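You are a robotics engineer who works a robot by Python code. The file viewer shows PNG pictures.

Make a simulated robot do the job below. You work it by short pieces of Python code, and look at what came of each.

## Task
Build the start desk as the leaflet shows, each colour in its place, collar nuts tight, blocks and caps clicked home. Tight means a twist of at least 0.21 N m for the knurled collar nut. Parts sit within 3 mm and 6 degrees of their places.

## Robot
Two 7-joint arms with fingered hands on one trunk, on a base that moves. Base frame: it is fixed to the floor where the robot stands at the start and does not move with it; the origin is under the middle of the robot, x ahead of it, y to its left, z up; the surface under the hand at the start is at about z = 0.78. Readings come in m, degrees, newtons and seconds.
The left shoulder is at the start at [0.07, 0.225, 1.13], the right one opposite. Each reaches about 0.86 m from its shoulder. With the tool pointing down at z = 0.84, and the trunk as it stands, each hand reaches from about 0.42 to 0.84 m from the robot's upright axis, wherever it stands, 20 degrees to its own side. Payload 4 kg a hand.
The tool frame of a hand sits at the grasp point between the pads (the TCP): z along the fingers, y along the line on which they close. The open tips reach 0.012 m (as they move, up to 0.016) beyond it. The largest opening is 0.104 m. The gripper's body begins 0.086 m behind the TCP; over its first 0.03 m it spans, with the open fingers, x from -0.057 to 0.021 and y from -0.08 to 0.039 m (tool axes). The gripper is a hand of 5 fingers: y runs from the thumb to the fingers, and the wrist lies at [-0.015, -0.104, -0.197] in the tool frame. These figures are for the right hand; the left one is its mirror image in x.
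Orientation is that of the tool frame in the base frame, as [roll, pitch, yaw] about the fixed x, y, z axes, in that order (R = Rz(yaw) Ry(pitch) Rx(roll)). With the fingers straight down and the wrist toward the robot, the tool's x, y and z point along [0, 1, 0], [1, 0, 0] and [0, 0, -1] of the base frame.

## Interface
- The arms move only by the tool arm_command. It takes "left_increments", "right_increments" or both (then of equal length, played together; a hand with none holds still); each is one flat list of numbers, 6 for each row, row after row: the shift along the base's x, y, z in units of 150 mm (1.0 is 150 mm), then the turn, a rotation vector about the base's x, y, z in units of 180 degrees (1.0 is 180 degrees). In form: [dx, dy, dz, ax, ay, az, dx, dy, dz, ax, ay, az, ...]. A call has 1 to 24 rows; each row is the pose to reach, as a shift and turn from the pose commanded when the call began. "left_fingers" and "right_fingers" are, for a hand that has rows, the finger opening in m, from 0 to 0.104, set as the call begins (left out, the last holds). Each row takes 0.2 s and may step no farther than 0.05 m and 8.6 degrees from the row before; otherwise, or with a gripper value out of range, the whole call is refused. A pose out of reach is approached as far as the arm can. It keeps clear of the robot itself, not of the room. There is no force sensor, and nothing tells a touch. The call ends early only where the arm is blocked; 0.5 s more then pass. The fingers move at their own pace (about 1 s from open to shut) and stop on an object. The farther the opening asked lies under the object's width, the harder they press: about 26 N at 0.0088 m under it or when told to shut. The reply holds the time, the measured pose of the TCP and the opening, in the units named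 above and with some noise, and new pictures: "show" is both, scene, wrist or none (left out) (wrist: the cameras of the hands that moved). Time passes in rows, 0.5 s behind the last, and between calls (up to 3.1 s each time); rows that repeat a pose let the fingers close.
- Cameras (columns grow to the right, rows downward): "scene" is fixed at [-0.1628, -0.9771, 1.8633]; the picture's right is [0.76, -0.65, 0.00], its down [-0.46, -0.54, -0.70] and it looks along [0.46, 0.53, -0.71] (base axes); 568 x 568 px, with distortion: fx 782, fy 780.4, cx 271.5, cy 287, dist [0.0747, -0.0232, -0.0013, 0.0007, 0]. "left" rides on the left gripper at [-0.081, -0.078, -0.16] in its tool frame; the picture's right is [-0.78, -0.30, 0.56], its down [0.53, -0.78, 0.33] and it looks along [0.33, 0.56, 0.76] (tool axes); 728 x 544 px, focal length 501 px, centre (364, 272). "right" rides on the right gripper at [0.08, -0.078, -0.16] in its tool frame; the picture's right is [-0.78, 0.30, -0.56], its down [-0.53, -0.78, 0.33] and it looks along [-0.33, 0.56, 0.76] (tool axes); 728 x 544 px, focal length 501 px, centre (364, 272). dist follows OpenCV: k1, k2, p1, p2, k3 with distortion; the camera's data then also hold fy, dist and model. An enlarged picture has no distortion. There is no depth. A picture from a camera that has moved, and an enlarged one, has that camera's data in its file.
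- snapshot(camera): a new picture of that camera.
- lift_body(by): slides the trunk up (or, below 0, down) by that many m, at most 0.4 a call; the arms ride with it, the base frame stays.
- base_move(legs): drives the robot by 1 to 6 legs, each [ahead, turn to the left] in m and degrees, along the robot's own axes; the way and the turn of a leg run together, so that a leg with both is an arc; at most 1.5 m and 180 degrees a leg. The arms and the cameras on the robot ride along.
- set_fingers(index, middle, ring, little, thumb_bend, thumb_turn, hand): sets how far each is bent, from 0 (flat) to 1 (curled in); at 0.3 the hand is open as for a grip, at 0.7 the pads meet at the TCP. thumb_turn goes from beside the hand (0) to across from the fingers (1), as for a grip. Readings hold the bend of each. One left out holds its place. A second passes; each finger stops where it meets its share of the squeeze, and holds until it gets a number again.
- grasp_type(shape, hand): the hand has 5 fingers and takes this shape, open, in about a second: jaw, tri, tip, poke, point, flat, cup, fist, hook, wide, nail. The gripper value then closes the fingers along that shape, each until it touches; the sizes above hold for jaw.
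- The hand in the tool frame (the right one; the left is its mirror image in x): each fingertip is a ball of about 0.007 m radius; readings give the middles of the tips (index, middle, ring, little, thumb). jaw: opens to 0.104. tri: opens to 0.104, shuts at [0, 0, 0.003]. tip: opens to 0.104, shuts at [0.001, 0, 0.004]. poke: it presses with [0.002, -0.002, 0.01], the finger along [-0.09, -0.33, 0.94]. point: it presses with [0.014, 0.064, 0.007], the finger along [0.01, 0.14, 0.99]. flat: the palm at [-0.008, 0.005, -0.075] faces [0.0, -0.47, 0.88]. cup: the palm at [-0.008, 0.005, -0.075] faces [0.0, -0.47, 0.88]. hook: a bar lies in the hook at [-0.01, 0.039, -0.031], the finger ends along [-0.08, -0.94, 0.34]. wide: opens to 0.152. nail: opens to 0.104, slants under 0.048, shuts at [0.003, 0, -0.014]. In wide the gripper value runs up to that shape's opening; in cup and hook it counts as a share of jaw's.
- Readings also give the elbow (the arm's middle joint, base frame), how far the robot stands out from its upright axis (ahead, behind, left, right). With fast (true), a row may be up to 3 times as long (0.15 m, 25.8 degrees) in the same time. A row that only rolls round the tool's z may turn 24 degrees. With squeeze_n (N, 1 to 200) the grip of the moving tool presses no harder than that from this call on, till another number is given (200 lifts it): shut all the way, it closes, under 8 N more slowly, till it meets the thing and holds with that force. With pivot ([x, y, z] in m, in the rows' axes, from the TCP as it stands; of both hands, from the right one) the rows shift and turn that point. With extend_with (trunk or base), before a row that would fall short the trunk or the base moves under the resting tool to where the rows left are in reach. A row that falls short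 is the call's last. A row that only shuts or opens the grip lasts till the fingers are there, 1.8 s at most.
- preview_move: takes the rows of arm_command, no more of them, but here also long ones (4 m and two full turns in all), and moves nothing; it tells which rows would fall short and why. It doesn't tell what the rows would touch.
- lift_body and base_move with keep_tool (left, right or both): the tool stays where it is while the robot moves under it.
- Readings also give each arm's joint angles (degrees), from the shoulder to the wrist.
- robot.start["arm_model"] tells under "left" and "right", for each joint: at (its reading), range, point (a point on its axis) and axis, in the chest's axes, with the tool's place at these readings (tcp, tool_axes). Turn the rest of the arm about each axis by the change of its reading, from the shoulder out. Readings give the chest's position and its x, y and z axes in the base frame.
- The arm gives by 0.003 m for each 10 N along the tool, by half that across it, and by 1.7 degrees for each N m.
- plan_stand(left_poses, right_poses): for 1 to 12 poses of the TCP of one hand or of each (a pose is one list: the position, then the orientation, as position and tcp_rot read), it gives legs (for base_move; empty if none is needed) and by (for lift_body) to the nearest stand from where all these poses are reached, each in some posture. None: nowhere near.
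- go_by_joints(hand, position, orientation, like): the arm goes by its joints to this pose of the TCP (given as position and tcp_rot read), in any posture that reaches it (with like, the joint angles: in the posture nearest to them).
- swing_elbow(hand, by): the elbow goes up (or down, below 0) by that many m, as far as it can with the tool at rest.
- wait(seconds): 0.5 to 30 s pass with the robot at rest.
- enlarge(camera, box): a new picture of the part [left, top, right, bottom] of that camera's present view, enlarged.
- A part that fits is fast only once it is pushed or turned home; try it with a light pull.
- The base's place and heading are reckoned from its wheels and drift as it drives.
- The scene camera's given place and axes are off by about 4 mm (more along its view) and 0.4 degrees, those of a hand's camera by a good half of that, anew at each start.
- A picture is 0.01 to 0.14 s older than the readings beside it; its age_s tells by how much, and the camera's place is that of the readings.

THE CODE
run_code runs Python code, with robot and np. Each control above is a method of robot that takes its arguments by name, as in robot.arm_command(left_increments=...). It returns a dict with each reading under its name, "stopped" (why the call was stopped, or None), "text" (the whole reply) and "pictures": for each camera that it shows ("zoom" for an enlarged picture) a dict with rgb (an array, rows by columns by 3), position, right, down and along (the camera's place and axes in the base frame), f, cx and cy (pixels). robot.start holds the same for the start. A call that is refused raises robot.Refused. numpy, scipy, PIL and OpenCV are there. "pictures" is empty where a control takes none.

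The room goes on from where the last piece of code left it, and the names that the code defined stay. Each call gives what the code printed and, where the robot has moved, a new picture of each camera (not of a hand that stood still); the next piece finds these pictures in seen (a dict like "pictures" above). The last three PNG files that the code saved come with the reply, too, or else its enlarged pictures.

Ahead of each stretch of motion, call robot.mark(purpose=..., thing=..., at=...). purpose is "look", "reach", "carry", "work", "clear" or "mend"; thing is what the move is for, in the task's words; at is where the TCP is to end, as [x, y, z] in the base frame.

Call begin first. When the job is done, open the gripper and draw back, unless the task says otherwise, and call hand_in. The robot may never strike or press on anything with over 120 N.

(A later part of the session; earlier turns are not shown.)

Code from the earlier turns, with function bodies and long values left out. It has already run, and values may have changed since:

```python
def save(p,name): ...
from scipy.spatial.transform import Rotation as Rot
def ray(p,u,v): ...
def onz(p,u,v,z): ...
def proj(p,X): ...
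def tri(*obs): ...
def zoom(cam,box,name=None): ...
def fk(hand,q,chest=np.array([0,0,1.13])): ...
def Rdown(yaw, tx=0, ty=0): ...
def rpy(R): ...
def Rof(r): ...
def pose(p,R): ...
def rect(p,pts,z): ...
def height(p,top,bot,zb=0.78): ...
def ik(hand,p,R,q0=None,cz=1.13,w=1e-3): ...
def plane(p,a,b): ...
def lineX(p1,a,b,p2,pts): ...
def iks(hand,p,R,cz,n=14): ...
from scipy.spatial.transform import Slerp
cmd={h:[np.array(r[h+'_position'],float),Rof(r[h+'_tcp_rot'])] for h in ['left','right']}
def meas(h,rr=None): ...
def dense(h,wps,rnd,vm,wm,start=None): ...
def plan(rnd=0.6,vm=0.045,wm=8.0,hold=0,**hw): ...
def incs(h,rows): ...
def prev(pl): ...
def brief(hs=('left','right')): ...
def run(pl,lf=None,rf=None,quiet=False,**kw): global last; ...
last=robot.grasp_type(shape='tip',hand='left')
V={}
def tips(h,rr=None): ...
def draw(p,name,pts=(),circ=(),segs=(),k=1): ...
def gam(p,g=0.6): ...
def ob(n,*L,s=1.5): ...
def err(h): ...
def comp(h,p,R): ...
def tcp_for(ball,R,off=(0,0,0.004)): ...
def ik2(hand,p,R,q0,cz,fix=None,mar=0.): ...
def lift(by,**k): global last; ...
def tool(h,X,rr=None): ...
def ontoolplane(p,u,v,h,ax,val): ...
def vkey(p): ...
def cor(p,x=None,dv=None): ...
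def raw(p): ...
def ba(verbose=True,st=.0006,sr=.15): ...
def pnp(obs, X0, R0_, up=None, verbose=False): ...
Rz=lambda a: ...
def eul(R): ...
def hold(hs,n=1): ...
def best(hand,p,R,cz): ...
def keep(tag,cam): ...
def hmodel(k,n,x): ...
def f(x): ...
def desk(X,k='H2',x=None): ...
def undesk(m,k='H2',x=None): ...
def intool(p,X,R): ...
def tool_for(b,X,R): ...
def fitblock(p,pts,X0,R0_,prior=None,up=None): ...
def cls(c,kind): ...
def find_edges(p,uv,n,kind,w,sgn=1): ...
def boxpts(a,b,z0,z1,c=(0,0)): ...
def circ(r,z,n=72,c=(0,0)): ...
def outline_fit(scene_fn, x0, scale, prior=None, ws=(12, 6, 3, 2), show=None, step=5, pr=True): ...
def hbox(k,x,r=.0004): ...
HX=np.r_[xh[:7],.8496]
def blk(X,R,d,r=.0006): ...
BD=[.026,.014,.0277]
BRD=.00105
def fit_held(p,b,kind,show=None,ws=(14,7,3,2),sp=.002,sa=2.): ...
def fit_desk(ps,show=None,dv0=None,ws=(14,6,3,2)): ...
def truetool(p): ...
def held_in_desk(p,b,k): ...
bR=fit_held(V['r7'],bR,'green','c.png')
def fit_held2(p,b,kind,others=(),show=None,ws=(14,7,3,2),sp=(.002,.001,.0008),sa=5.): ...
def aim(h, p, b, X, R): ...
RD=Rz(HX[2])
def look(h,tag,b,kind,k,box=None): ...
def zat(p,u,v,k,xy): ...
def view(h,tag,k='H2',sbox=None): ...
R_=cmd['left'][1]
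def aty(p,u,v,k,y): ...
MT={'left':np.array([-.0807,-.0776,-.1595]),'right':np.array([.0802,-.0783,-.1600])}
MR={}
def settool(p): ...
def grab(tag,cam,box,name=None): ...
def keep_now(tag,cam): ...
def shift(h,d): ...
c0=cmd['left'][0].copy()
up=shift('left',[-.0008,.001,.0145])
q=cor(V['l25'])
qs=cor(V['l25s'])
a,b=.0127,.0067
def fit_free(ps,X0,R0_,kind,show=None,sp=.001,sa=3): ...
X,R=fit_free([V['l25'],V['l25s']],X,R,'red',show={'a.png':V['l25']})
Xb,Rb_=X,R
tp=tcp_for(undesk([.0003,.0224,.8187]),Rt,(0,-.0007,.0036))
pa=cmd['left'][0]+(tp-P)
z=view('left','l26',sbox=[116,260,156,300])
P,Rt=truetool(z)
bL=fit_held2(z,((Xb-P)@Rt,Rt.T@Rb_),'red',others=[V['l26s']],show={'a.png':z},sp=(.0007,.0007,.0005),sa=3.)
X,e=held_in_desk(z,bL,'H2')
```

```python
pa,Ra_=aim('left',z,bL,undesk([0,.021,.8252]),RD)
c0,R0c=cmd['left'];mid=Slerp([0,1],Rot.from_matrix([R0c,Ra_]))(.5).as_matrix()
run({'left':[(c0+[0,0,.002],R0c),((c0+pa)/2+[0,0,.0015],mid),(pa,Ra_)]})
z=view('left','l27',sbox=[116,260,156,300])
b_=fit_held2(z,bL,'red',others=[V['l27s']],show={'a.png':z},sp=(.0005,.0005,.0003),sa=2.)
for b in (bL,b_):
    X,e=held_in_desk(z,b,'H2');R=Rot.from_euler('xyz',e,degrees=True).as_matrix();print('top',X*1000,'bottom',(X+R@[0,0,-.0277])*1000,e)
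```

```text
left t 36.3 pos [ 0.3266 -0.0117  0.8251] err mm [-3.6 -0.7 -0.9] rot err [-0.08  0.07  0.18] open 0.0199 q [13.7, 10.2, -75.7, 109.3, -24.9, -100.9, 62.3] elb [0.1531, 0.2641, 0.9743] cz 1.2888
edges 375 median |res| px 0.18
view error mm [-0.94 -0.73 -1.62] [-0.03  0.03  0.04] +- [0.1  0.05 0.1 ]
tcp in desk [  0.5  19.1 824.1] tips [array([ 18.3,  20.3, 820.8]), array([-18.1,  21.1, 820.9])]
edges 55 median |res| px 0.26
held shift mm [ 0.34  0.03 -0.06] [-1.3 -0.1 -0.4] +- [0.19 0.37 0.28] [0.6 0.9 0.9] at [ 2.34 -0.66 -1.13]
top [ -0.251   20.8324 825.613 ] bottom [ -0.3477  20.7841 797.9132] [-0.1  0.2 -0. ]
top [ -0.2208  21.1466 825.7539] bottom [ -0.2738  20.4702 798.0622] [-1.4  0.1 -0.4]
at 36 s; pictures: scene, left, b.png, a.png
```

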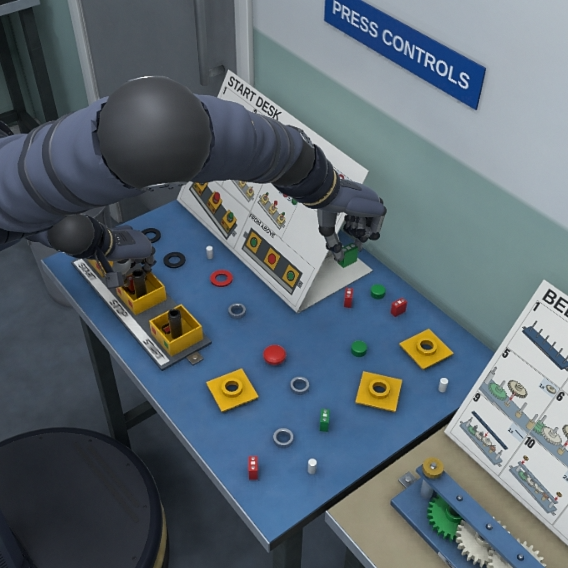

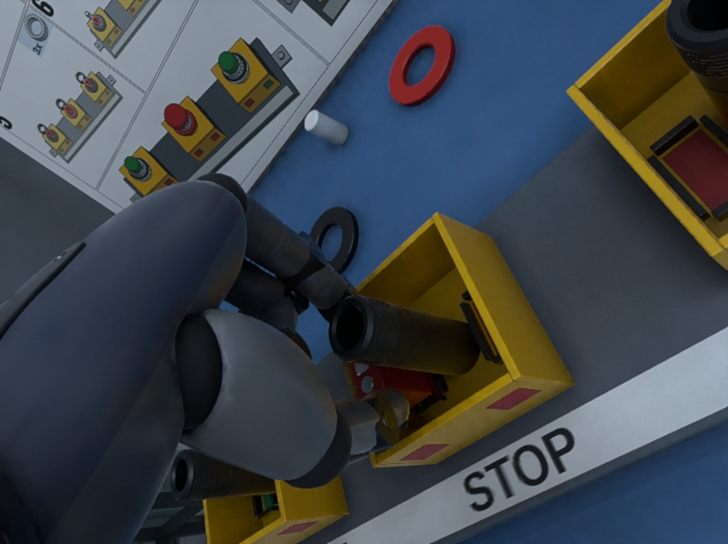

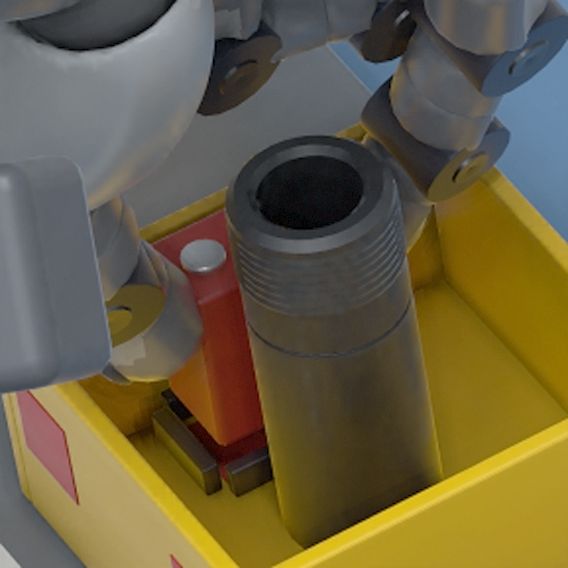

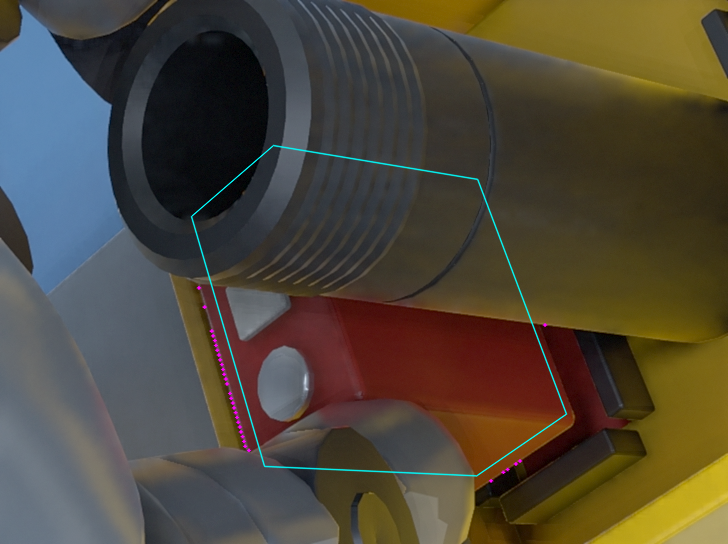

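```python
R_=cmd['left'][1];p1=shift('left',[.0003,.0003,0])
run({'left':[(p1+[0,0,-.002],R_),(p1+[0,0,-.0045],R_),(p1+[0,0,-.0062],R_)]})
z=view('left','l28',sbox=[116,260,156,300]);X,e=held_in_desk(z,bL,'H2');print('top',X*1000,e)
if X[2]<.8212:
    run(hold(['left'],1),lf=0.027)
    z=view('left','l29',sbox=[116,260,156,300]);print('white',[ (proj(cor(z),undesk([0,.021,zz]))[0]).round(0) for zz in (.8197,.8187)])
```

```text
left t 37.3 pos [ 0.3287 -0.0114  0.8203] err mm [-1.8 -0.7  0.5] rot err [-0.19 -0.02 -0.04] open 0.0199 q [13.6, 10.3, -75.7, 108.4, -25.0, -99.9, 62.7] elb [0.1545, 0.2638, 0.9706] cz 1.2889
edges 372 median |res| px 0.18
view error mm [ 0.18 -0.82 -1.67] [-0.02  0.05  0.06] +- [0.09 0.04 0.09]
tcp in desk [  1.  19. 819.] tips [array([ 18.9,  20.2, 815.7]), array([-17.5,  21. , 815.8])]
top [  0.3071  20.7286 820.4903] [-0.2  0.1 -0.1]
left t 38.6 pos [ 0.3286 -0.0109  0.8202] err mm [-1.9 -0.2  0.4] rot err [-0.09 -0.03 -0.04] open 0.0273 q [13.5, 10.3, -75.7, 108.5, -25.0, -99.9, 62.7] elb [0.1545, 0.2638, 0.9706] cz 1.2888
edges 376 median |res| px 0.16
view error mm [ 0.09 -0.84 -1.66] [-0.01  0.08  0.08] +- [0.09 0.04 0.09]
tcp in desk [  0.9  19.5 819. ] tips [array([ 18.7,  20. , 816. ]), array([-19.2,  20.3, 817.4])]
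white [array([271., 301.]), array([280., 302.])]
at 39 s; pictures: scene, left, a.png, b.png
```

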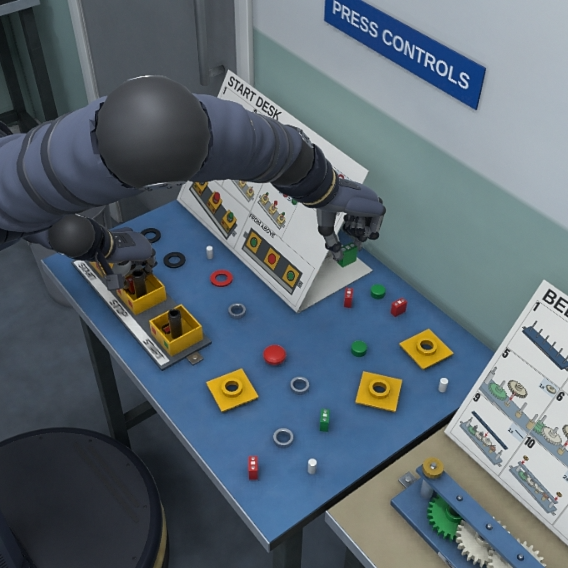

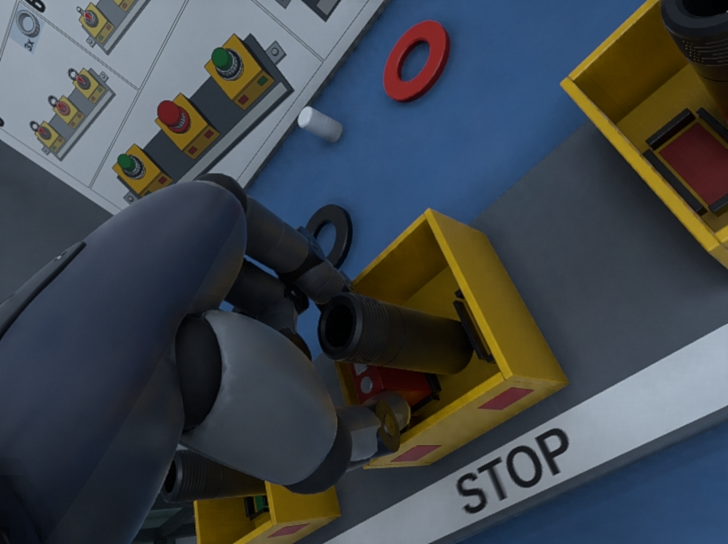

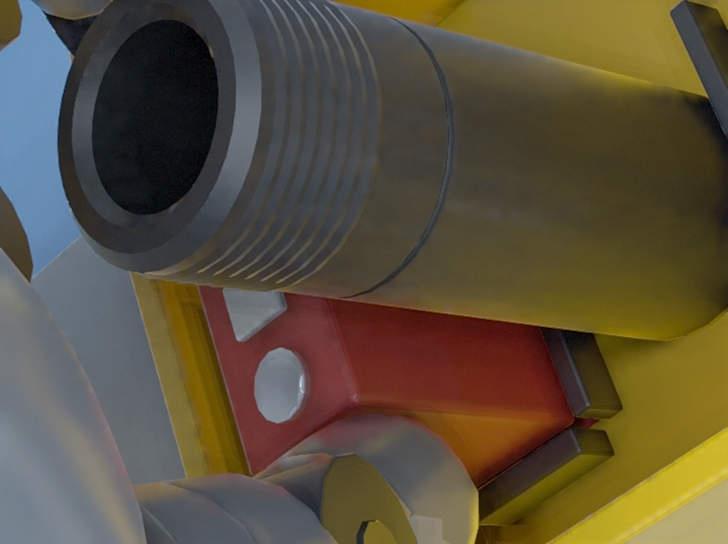

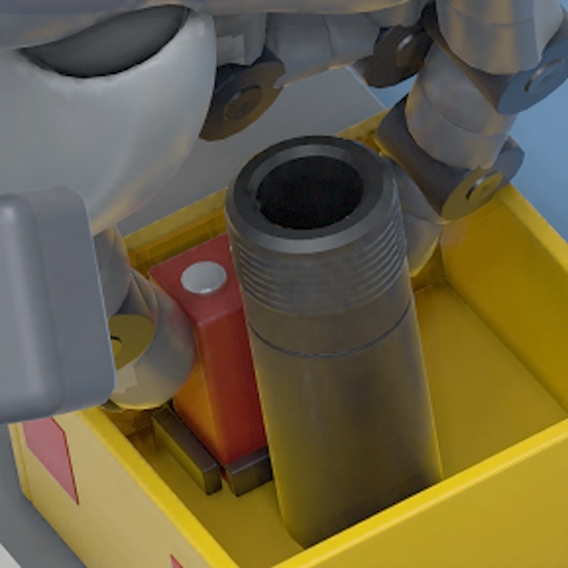

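```python
c0=cmd['left'][0].copy()
run({'left':[(c0,R_),(c0+[0,0,.0012],R_),(c0+[0,0,.003],R_)]},lf=0.033)
z=view('left','l30',sbox=[116,260,156,300]);print('white',[ (proj(cor(z),undesk([0,.021,zz]))[0]).round(0) for zz in (.8197,.8187)])
```

```text
left t 40.3 pos [ 0.3273 -0.0122  0.8245] err mm [-3.2 -1.5  1.7] rot err [-0.09 -0.03 -0.04] open 0.0304 q [13.6, 10.2, -75.7, 108.9, -25.0, -100.3, 62.4] elb [0.1504, 0.2639, 0.9707] cz 1.2898
edges 376 median |res| px 0.17
view error mm [ 0.03  0.32 -1.67] [ 0.04  0.06 -0.01] +- [0.1  0.04 0.09]
tcp in desk [  0.7  19.4 821.9] tips [array([ 21.8,  20. , 819. ]), array([-20.6,  19.4, 819.4])]
white [array([295., 304.]), array([304., 305.])]
at 40 s; pictures: scene, left, a.png, b.png
```

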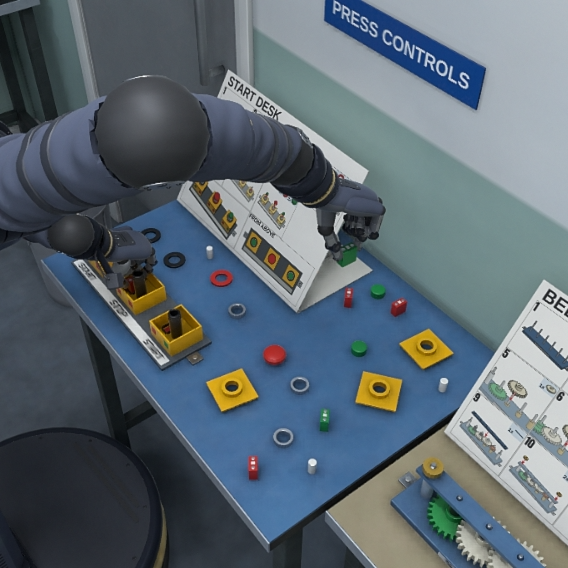

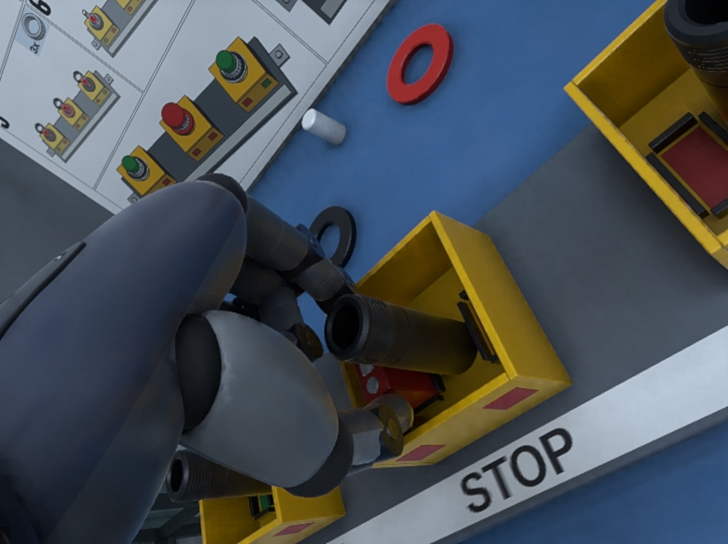

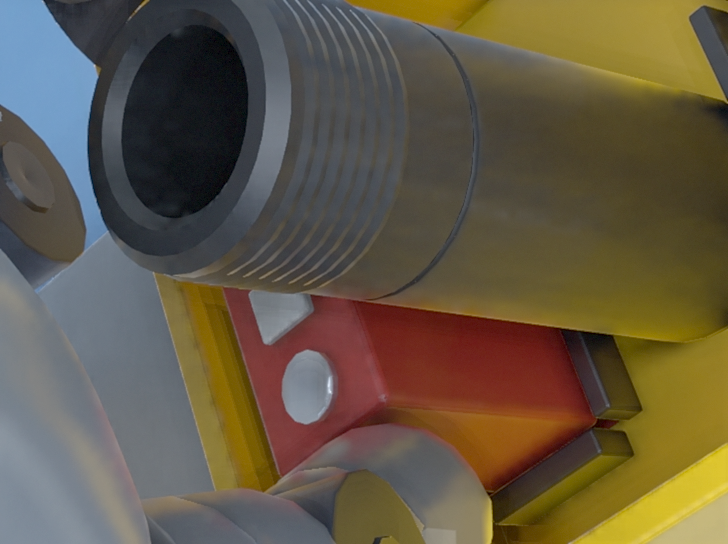

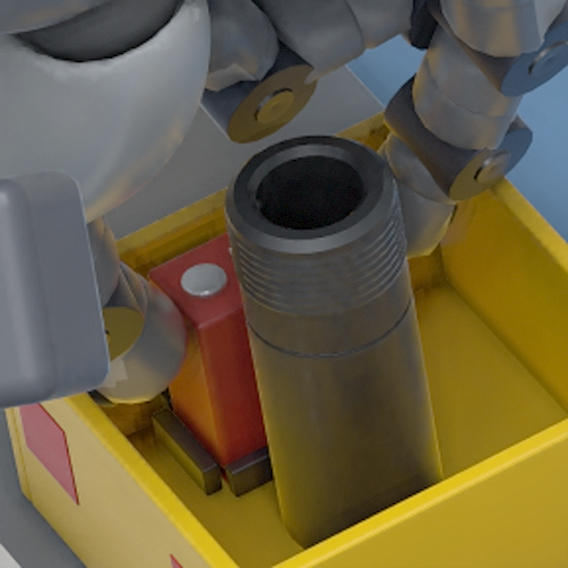

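```python
def goto_true(h,p,X,R):
    P,Rt=truetool(p);c,Rc=p['cmd'];return c+(np.array(X)-P),R@Rt.T@Rc
Rn=Rdown(HX[2],ty=2)
pu,Ru=goto_true('left',z,undesk([0,.0215,.835]),Rn)
run(plan(left=[(cmd['left'][0]+[0,0,.006],None,.006),(pu,Ru,.006)],rnd=0))
R_=cmd['left'][1]
run({'left':[(pu,R_)]+[(pu+[0,0,-d],R_) for d in (.004,.008,.012,.016)]},lf=0.0,squeeze_n=200)
z=view('left','l31',sbox=[116,260,156,300]);print('white',[ (proj(cor(z),undesk([0,.021,zz]))[0]).round(0) for zz in (.8197,.8187)]);print(last['left_fingertips'])
```

```text
left t 41.4 pos [ 0.3266 -0.0088  0.8351] err mm [-3.4 -0.3 -0.8] rot err [-0.08 -0.31  0.23] open 0.0697 q [11.1, 16.4, -70.8, 116.8, -19.4, -92.0, 65.4] elb [0.1393, 0.2999, 0.9739] cz 1.2898
left t 44.4 pos [ 0.3309 -0.009   0.832 ] err mm [ 0.9 -0.5 12.1] rot err [-0.43 -0.99  0.41] open 0.0046 q [11.7, 16.6, -71.4, 115.5, -19.8, -90.6, 66.6] elb [0.1395, 0.3001, 0.9743] cz 1.2891
edges 347 median |res| px 0.13
view error mm [-1.04 -0.67 -2.84] [-0.24  0.07 -0.06] +- [0.15 0.07 0.12]
tcp in desk [  4.2  21.7 829.7] tips [array([ 12.3,  21.6, 825.4]), array([  1.8,  21.7, 829. ])]
white [array([373., 346.]), array([380., 348.])]
[[-0.0003, 0.008, 0.0044], [0.0073, -0.0047, -0.0545], [0.0254, -0.0065, -0.061], [0.0366, -0.0075, -0.066], [0.0, -0.0024, 0.0006]]
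at 44 s; pictures: scene, left, a.png, b.png
```

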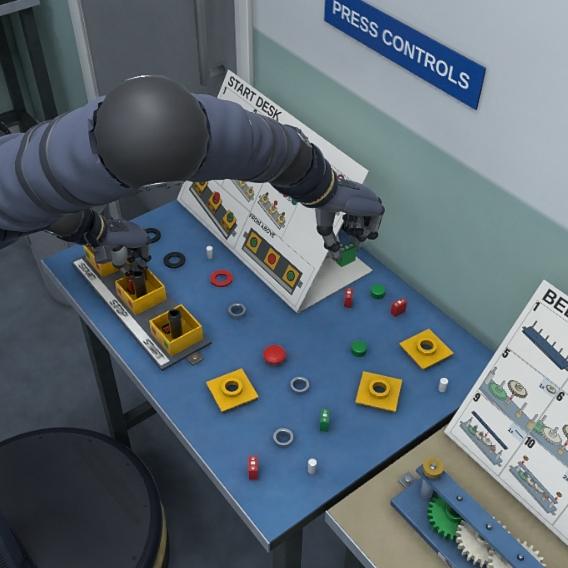

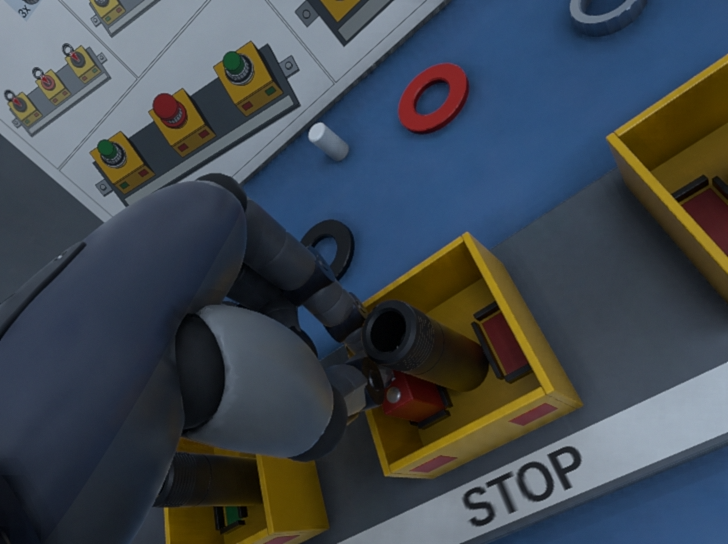

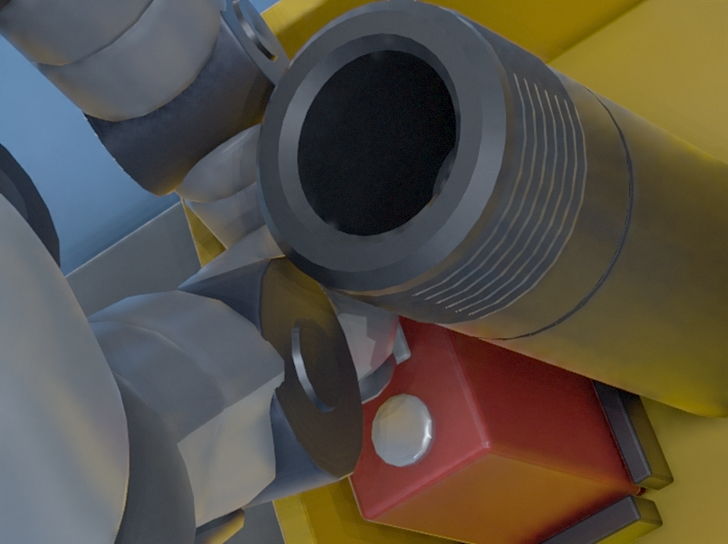

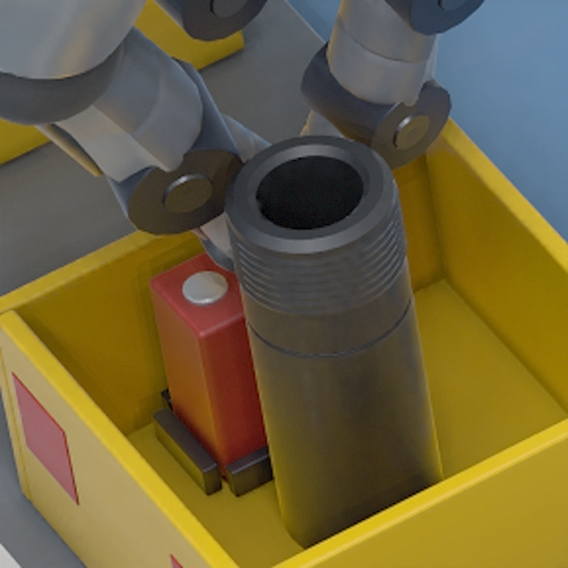

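```python
robot.mark(purpose='work',thing='red block, light pull',at=[0.328,-0.009,0.835])
pz=lambda zz:pu+np.array([0,0,zz-.835])+RD@np.array([.0005,-.0005,0])
run({'left':[(pu+[0,0,-.008],R_),(pu+[0,0,-.002],R_)]},quiet=True)
run({'left':[(pz(.833),R_),(pz(.828),R_),(pz(.8225),R_)]},lf=0.024)
print(last['left_fingertips'])
run({'left':[(pz(.8198),R_),(pz(.8192),R_)]},lf=0.0,squeeze_n=3)
z=view('left','l32',sbox=[116,260,156,300]);print('white',[ (proj(cor(z),undesk([0,.021,zz]))[0]).round(0) for zz in (.8197,.8187)])
```

```text
left t 46.9 pos [ 0.3264 -0.0091  0.8242] err mm [-4.  -0.1  0.8] rot err [-0.08 -0.31  0.23] open 0.0237 q [11.0, 16.6, -71.4, 114.9, -19.7, -90.2, 66.6] elb [0.1387, 0.3016, 0.9739] cz 1.2896
[[-0.0001, 0.019, 0.0036], [0.0084, -0.0039, -0.0469], [0.0251, -0.0074, -0.0554], [0.0363, -0.0087, -0.0621], [-0.0002, -0.0208, 0.004]]
left t 47.8 pos [ 0.3281 -0.0084  0.8207] err mm [-2.3  0.6  0.6] rot err [-0.08 -0.21  0.24] open 0.0217 q [10.9, 16.6, -71.4, 114.3, -19.8, -89.7, 66.8] elb [0.1401, 0.3033, 0.9752] cz 1.2901
edges 364 median |res| px 0.14
view error mm [ 0.23 -1.08 -0.6 ] [-0.05 -0.03 -0.01] +- [0.1  0.06 0.11]
tcp in desk [  0.4  21.9 819.2] tips [array([ 19.,  21., 815.]), array([-19. ,  21.7, 816.6])]
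white [array([292., 282.]), array([299., 284.])]
at 48 s; pictures: scene, left, a.png, b.png
```

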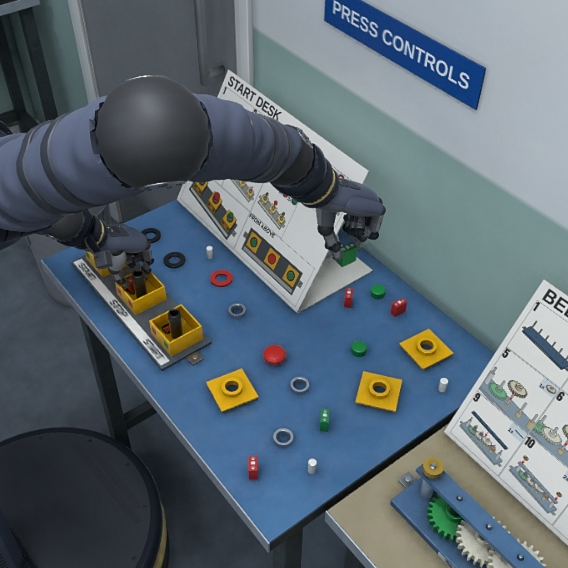

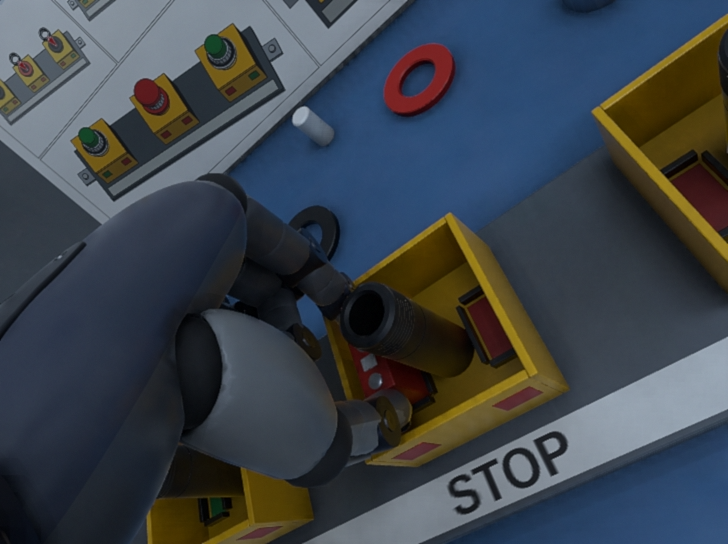

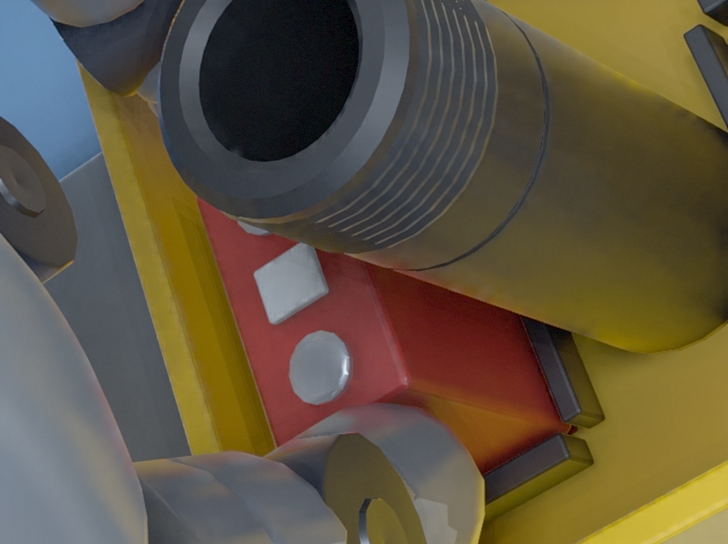

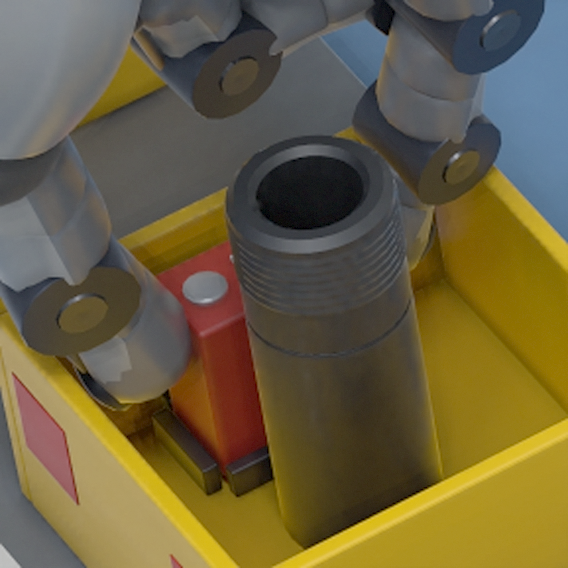

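```python
run({'left':[(pz(.8212),R_),(pz(.8235),R_)]})
z=view('left','l33',sbox=[116,260,156,300]);print('white',[ (proj(cor(z),undesk([0,.021,zz]))[0]).round(0) for zz in (.8197,.8187)])
```

```text
left t 49.3 pos [ 0.3284 -0.0077  0.8235] err mm [-2.   1.3 -0.9] rot err [ 0.02 -0.32  0.13] open 0.0207 q [10.9, 16.6, -71.3, 114.8, -19.8, -90.2, 66.5] elb [0.1401, 0.3033, 0.9752] cz 1.289
edges 362 median |res| px 0.11
view error mm [-0.41 -1.27 -0.47] [-0.1  -0.02 -0.05] +- [0.1  0.06 0.11]
tcp in desk [  0.5  21.8 821.8] tips [array([ 18.5,  22.3, 818.1]), array([-19.4,  21.5, 818.6])]
white [array([309., 289.]), array([316., 291.])]
at 49 s; pictures: scene, a.png, b.png
```

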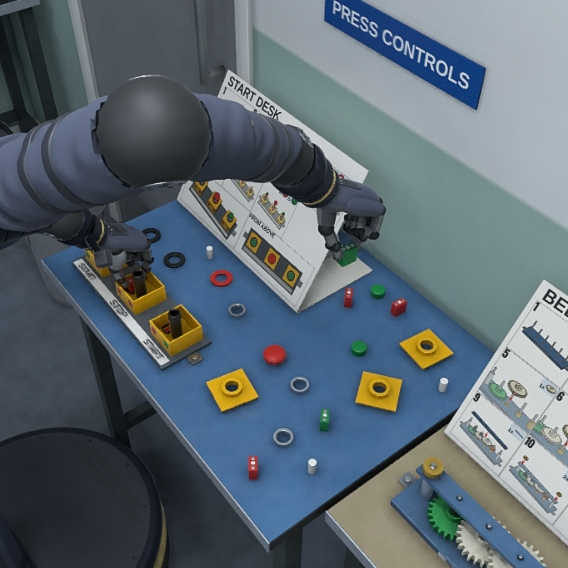

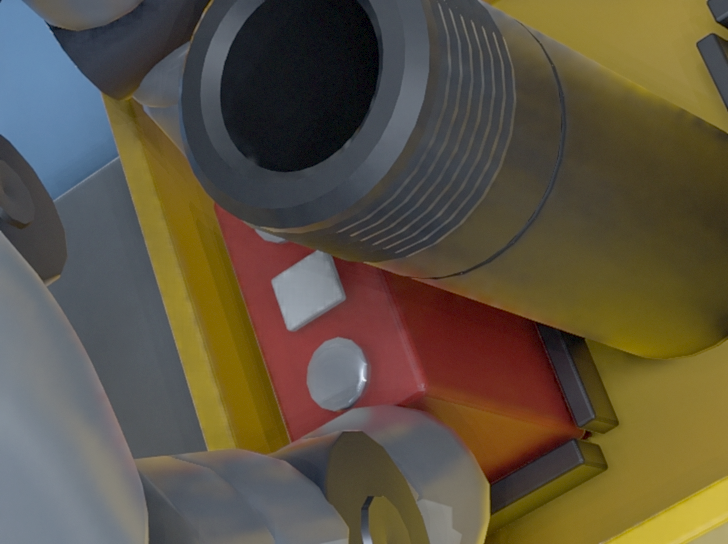

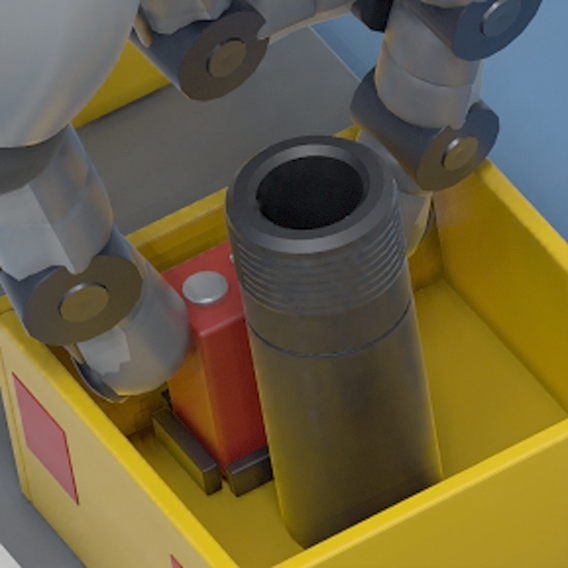

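```python
robot.mark(purpose='clear',thing='red block',at=[0.40,0.36,0.95])
Rp=Rdown(-100,tx=-15);print(Rp[:,2])
pp_=np.array([.40,.36,.95]);cam=pp_+Rp@MT['left'];A=Rp@MR['left']
qq=dict(position=cam,right=A[:,0],down=A[:,1],along=A[:,2],f=501,cx=364,cy=272);print(cam,proj(qq,np.array([undesk([0,0,.83],k) for k in ['H1','H2','H3']])))
pl=plan(left=[(pz(.84),None,.012),(pz(.90)+[0,.01,0],None,.03),([.37,.15,.94],Rdown(-45)),(pp_,Rp)])
prev(pl)
qn=np.array(last['right_joint angles'])
tp,tR=tool_for(bR,undesk([0,-.021,.96],'H3'),RD)
qg,*o=ik2('right',tp,tR,[56,43,-110,130,1,-92,110],1.289,fix=(2,-112));print(qg,o)
for s in np.linspace(0,1,7):
    p_,R_x,pts=fk('right',qn+(qg-qn)*s,np.array([0,0,1.289]));print(p_,R_x[:,2],pts[3])
```

```text
[-0.0449 -0.2549 -0.9659]
[0.3407 0.4885 1.084 ] [[421.5127 169.644 ]
 [386.1114 119.1979]
 [361.1518  83.631 ]]
17 rows: every row is in reach
left fingertips at the last pose, as now bent (base frame): [[0.395, 0.342, 0.951], [0.409, 0.376, 0.999], [0.426, 0.377, 1.006], [0.437, 0.378, 1.012], [0.401, 0.379, 0.942]]
[  71.   43. -112.  144.   24. -104.  107.] [np.float64(0.0202), np.float64(3.9), array([ 0.31, -0.43,  1.2 ])]
[ 0.4614 -0.419   1.1022] [-0.0157 -0.1426 -0.9897] [ 0.1267 -0.4867  1.4826]
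[ 0.3997 -0.4526  1.0418] [-0.1042 -0.0367 -0.9939] [ 0.0813 -0.5301  1.4152]
[ 0.358  -0.4167  0.9749] [-0.1865  0.0844 -0.9788] [ 0.0716 -0.5524  1.3335]
[ 0.3376 -0.3413  0.9291] [-0.2562  0.148  -0.9552] [ 0.0997 -0.5524  1.2567]
[ 0.3282 -0.2606  0.9133] [-0.2877  0.1145 -0.9508] [ 0.1584 -0.5312  1.2024]
[ 0.3248 -0.2004  0.921 ] [-0.2332 -0.01   -0.9724] [ 0.2335 -0.4913  1.1822]
[ 0.3312 -0.1707  0.9449] [-0.0542 -0.181  -0.982 ] [ 0.3075 -0.4363  1.1994]
at 49 s; pictures: scene
```

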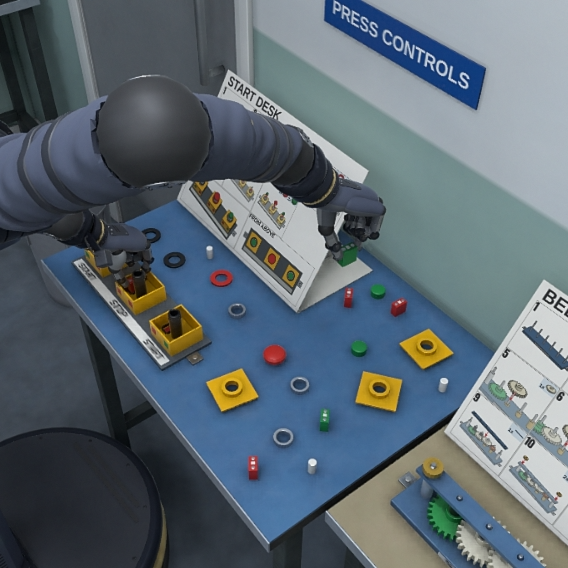

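```python
run(pl,lf=0.032,squeeze_n=200)
tp=np.array([.355,-.215,.915])
qg,*o=ik2('right',tp,tR,[56,43,-110,130,1,-92,110],1.289,fix=(2,-105));print(qg,o)
path=[fk('right',qn+(qg-qn)*s,np.array([0,0,1.289]))[0] for s in np.linspace(0,1,7)];print(np.array(path))
if o[0]<.001:
    robot.mark(purpose='carry',thing='green block to the right START housing',at=[0.317,-0.177,0.82])
    last=robot.go_by_joints(hand='right',position=[float(v) for v in tp],orientation=[float(v) for v in rpy(tR)],like=[float(v) for v in qg])
    cmd['right']=[tp.copy(),tR.copy()];brief()
```

```text
left t 53.7 pos [0.3976 0.3589 0.9491] err mm [-2.4 -1.1 -0.9] rot err [0.03 0.2  0.2 ] open 0.0306 q [30.8, 72.0, -46.5, 85.8, 128.0, -81.4, -102.1] elb [0.1409, 0.5307, 1.1975] cz 1.289
[  59.   59. -105.  141.   10.  -89.   95.] [np.float64(0.0), np.float64(0.0), array([ 0.23, -0.5 ,  1.19])]
[[ 0.4614 -0.419   1.1022]
 [ 0.4075 -0.4623  1.0509]
 [ 0.3675 -0.4522  0.9905]
 [ 0.3471 -0.4043  0.9399]
 [ 0.3421 -0.3383  0.9103]
 [ 0.3453 -0.2721  0.9036]
 [ 0.3518 -0.2176  0.9157]]
left t 57.0 pos [0.3975 0.3589 0.9492] err mm [-2.5 -1.1 -0.8] rot err [0.03 0.2  0.2 ] open 0.0306 q [30.9, 72.1, -46.5, 86.0, 128.1, -81.4, -102.0] elb [0.1406, 0.5328, 1.1946] cz 1.2892
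right t 57.0 pos [ 0.3559 -0.2145  0.9144] err mm [ 0.9  0.5 -0.6] rot err [-0.16  0.01  0.  ] open 0.016 q [54.5, 58.8, -100.0, 140.7, 9.1, -89.7, 92.4] elb [0.2214, -0.4943, 1.1766] cz 1.2892
at 57 s; pictures: scene, right, left
```

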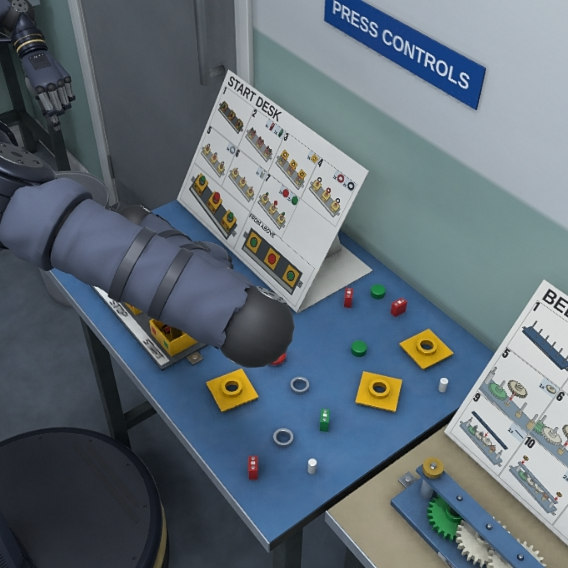

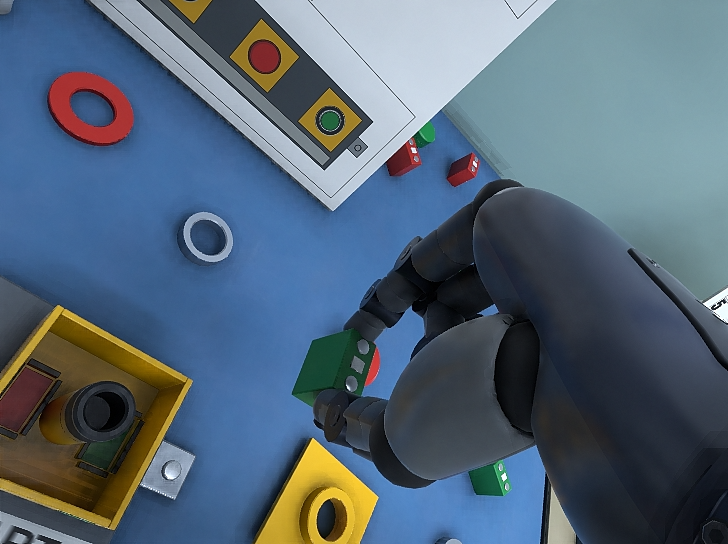

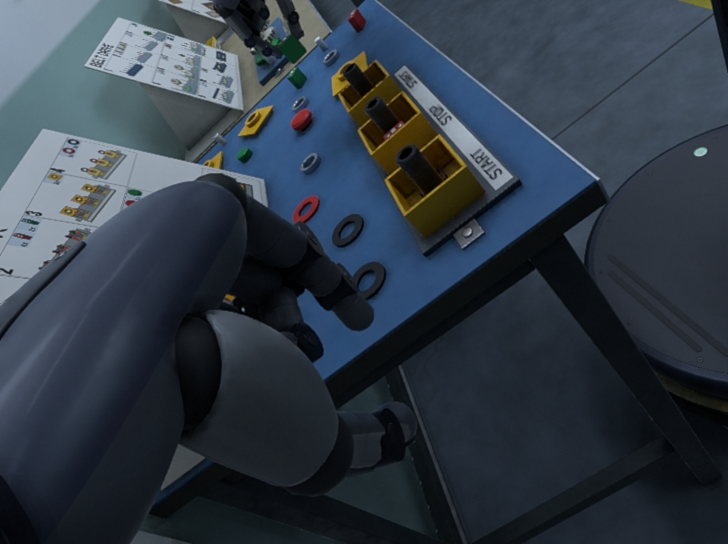

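```python
F=keep_now('r10F','right');w=grab('r10w','right',[0,280,260,544]);z=grab('r10','right',[278,300,408,420])
fit_desk([F,w],show={'a.png':w},ws=(25,12,5,2))
LF=keep_now('lpF','left');lw=grab('lpw','left',[320,50,500,240]);fit_desk([LF,lw],show={'b.png':lw},ws=(25,12,5,2))
lz=grab('lpz','left',[245,5,335,95])
bR1=fit_held2(z,bR,'green',sp=(.003,.003,.003));print(held_in_desk(z,bR1,'H3'))
bR=fit_held2(z,bR1,'green',others=[lz],sp=(.002,.002,.002),show={'c.png':lz});print(held_in_desk(z,bR,'H3'))
print('true-cmd',(truetool(z)[0]-cmd['right'][0])*1000,last['right_fingertips'])
grab('r10n','right',[150,180,260,290]);grab('r10r','right',[30,50,150,165])
```

```text
edges 257 median |res| px 0.16
view error mm [-0.81 -0.11 -0.39] [ 0.02  0.   -0.04] +- [0.36 0.38 0.44]
edges 276 median |res| px 0.46
view error mm [-1.62  1.73 -1.45] [ 0.09  0.23 -0.08] +- [0.47 0.57 0.89]
edges 81 median |res| px 0.07
held shift mm [ 0.56 -0.01  0.35] [-0.1  2.2 -1.1] +- [1.49 3.   2.48] [1.3 1.9 1.2] at [-1.19 -2.51 -0.85]
(array([ 0.0381, -0.0569,  0.9152]), array([-0.5,  2.1, -1.3]))
edges 92 median |res| px 0.15
held shift mm [-2.83  0.21  4.66] [ 2.7 -1.3  0.8] +- [0.09 0.19 0.13] [0.2 1.  0.7] at [-4.02 -2.3   3.81]
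(array([ 0.0383, -0.0604,  0.911 ]), array([ 2.3,  0.8, -0.5]))
true-cmd [-0.4452  0.2395 -0.7603] [[0.0002, 0.0158, 0.0041], [-0.0084, -0.0025, -0.0577], [-0.0251, -0.0036, -0.0663], [-0.0372, -0.0052, -0.0698], [0.0001, -0.0183, 0.0027]]
at 57 s; pictures: a.png, b.png, c.png
```

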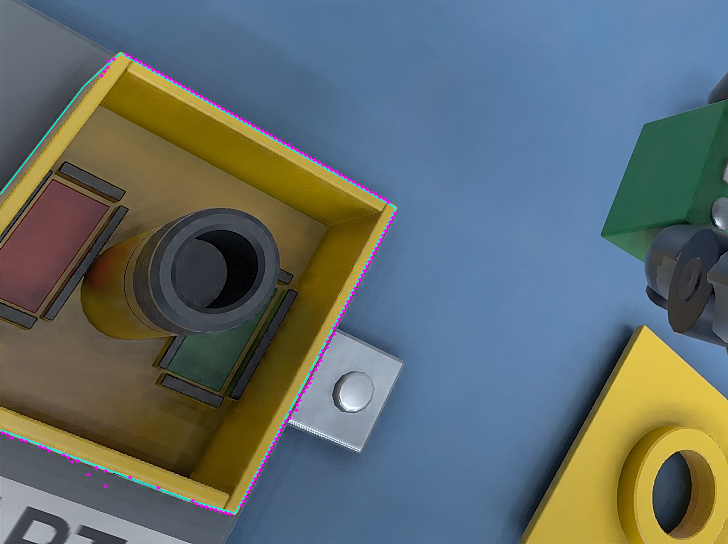

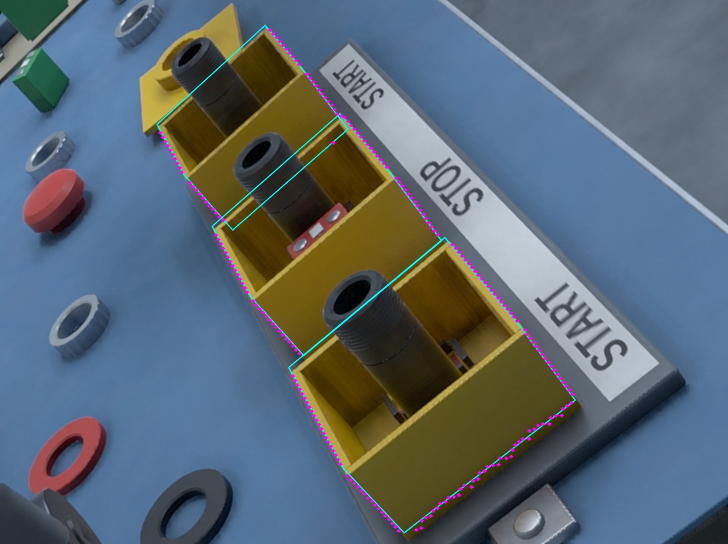

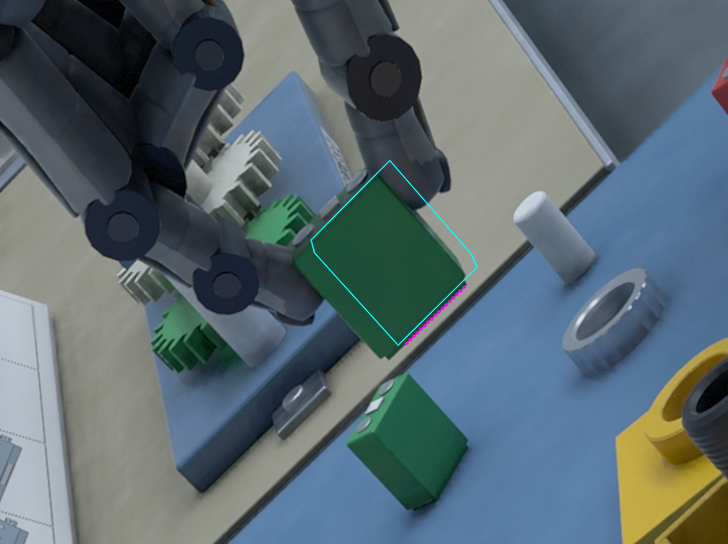

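```python
_cls=cls
def cls(c,kind):
    c=np.asarray(c,float);r,g,b=c[...,0],c[...,1],c[...,2];s=r+g+b+15
    if kind=='green':return ((g-r)/s>.12)&(g>1.02*b)
    if kind=='yellow':return (((r+g)/2-b)/s>.17)&(g>.55*r)&(r>.85*g)&(s>60)
    return _cls(c,kind)
b0=(np.array([-.0005,.0001,-.0016]),bR1[1])
b7=fit_held2(V['r7'],b0,'green',sp=(.002,.002,.002))
b6=fit_held2(V['r6'],b7,'green',sp=(.002,.002,.002))
bR=fit_held2(z,b7,'green',sp=(.001,.001,.0006),show={'a.png':z});print(held_in_desk(z,bR,'H3'))
P,Rt=V['r6']['tool'];print('when on the table',P+Rt@b6[0])
fit_desk([LF,lw],show={'b.png':lw},ws=(25,12,5,2))
q=cor(V['r10w'])
print([(desk(onz(q,u,v,.795),'H3')*1000)[:2].round(1) for u,v in [(166,374),(223,397),(220,408),(162,384),(290,290),(228,396),(236,400),(298,293)]])
```

```text
edges 120 median |res| px 0.2
held shift mm [ 0.24 -0.11 -0.18] [-0.1 -2.3  1.2] +- [0.29 0.36 0.49] [0.3 0.5 0.4] at [-0.26 -0.01 -1.78]
edges 121 median |res| px 0.3
held shift mm [ 0.28 -0.09 -0.2 ] [-0.1 -0.3  0. ] +- [0.29 0.33 0.49] [0.3 0.4 0.3] at [ 0.03 -0.11 -1.97]
edges 159 median |res| px 0.25
held shift mm [-0.7   0.03  0.62] [-0.1  0.   0.2] +- [0.17 0.21 0.29] [0.2 0.3 0.2] at [-0.95  0.01 -1.15]
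(array([ 0.0406, -0.0567,  0.9155]), array([-0.6, -0.1,  0.1]))
when on the table [ 0.6652 -0.5566  0.8093]
edges 298 median |res| px 0.31
view error mm [-1.77 -0.91 -0.98] [-0.02  0.18 -0.1 ] +- [0.41 0.45 0.67]
[array([-13.6, -14.2]), array([-13.4, -27.7]), array([-15.6, -28.3]), array([-15.7, -14.6]), array([ 12.7, -29. ]), array([-12.8, -28.5]), array([-12.9, -30.6]), array([ 12.8, -31.1])]
at 57 s; pictures: a.png, b.png
```

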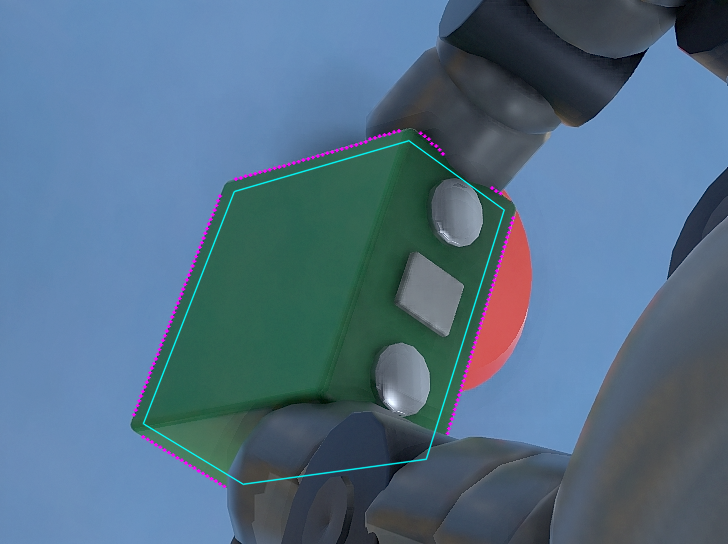

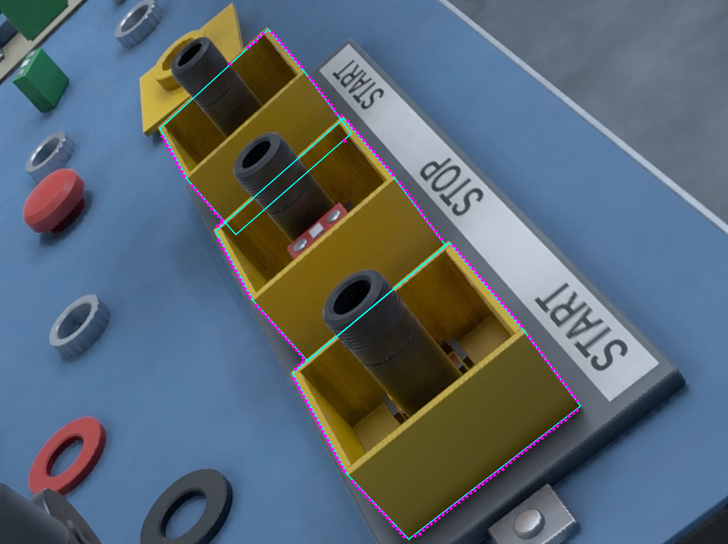

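```python
def aimp(p,b,X,R):
    P,Rt=truetool(p);tp,tR=tool_for(b,X,R);c,Rc=p['cmd'];return c+(tp-P),tR@Rt.T@Rc
pa,Ra_=aimp(z,bR,undesk([0,-.021,.826],'H3'),RD)
pl=plan(right=[(pa+RD@[.002,-.003,.05],Ra_),(pa+RD@[0,-.0005,.028],Ra_,.02),(pa,Ra_,.012)],rnd=.5);prev(pl);run(pl)
def lookb(h,tag,b,kind,k,left=True):
    z=view(h,tag,k)
    b_=fit_held2(z,b,kind,sp=(.0006,.0005,.0003),sa=2.,show={'a.png':z})
    for bb in (b,b_):
        X,e=held_in_desk(z,bb,k);R=Rot.from_euler('xyz',e,degrees=True).as_matrix();print('top',(X*1000).round(2),'bottom',((X+R@[0,0,-.0277])*1000).round(2),e)
    print('true-cmd',((truetool(z)[0]-cmd[h][0])*1000).round(2))
    return z,b_
z,b_=lookb('right','r11',bR,'green','H3');save(gam(V['r11w'],.7),'b.png');save(gam(grab('lp11','left',[325,40,415,130]),.7),'c.png')
```

```text
6 rows: every row is in reach
right fingertips at the last pose, as now bent (base frame): [[0.333, -0.178, 0.822], [0.314, -0.178, 0.884], [0.311, -0.193, 0.894], [0.309, -0.204, 0.899], [0.299, -0.176, 0.822]]
right t 58.6 pos [ 0.3176 -0.1774  0.8242] err mm [ 0.7 -0.7 -1.3] rot err [-0.19  0.08  0.05] open 0.0159 q [43.3, 47.6, -107.3, 129.5, -5.3, -90.2, 101.5] elb [0.2282, -0.4559, 1.112] cz 1.2886
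edges 378 median |res| px 0.16
view error mm [ 1.04  1.17 -0.1 ] [-0.03 -0.09 -0.11] +- [0.1  0.09 0.12]
tcp in desk [ -0.1 -20.9 824.2] tips [array([ 15.8, -21.4, 820.2]), array([-18.4, -21. , 821.3])]
edges 73 median |res| px 0.06
held shift mm [-0.14  0.04 -0.03] [0.7 0.2 0.1] +- [0.17 0.3  0.28] [0.3 0.8 0.6] at [-1.1   0.05 -1.18]
top [ -0.09 -21.71 825.43] bottom [ -0.09 -21.66 797.73] [ 0.1 -0.   0.1]
top [ -0.05 -21.85 825.48] bottom [ -0.15 -21.41 797.78] [0.9 0.2 0.1]
true-cmd [-0.58 -0.46 -1.33]
at 59 s; pictures: scene, right, a.png, b.png, c.png
```

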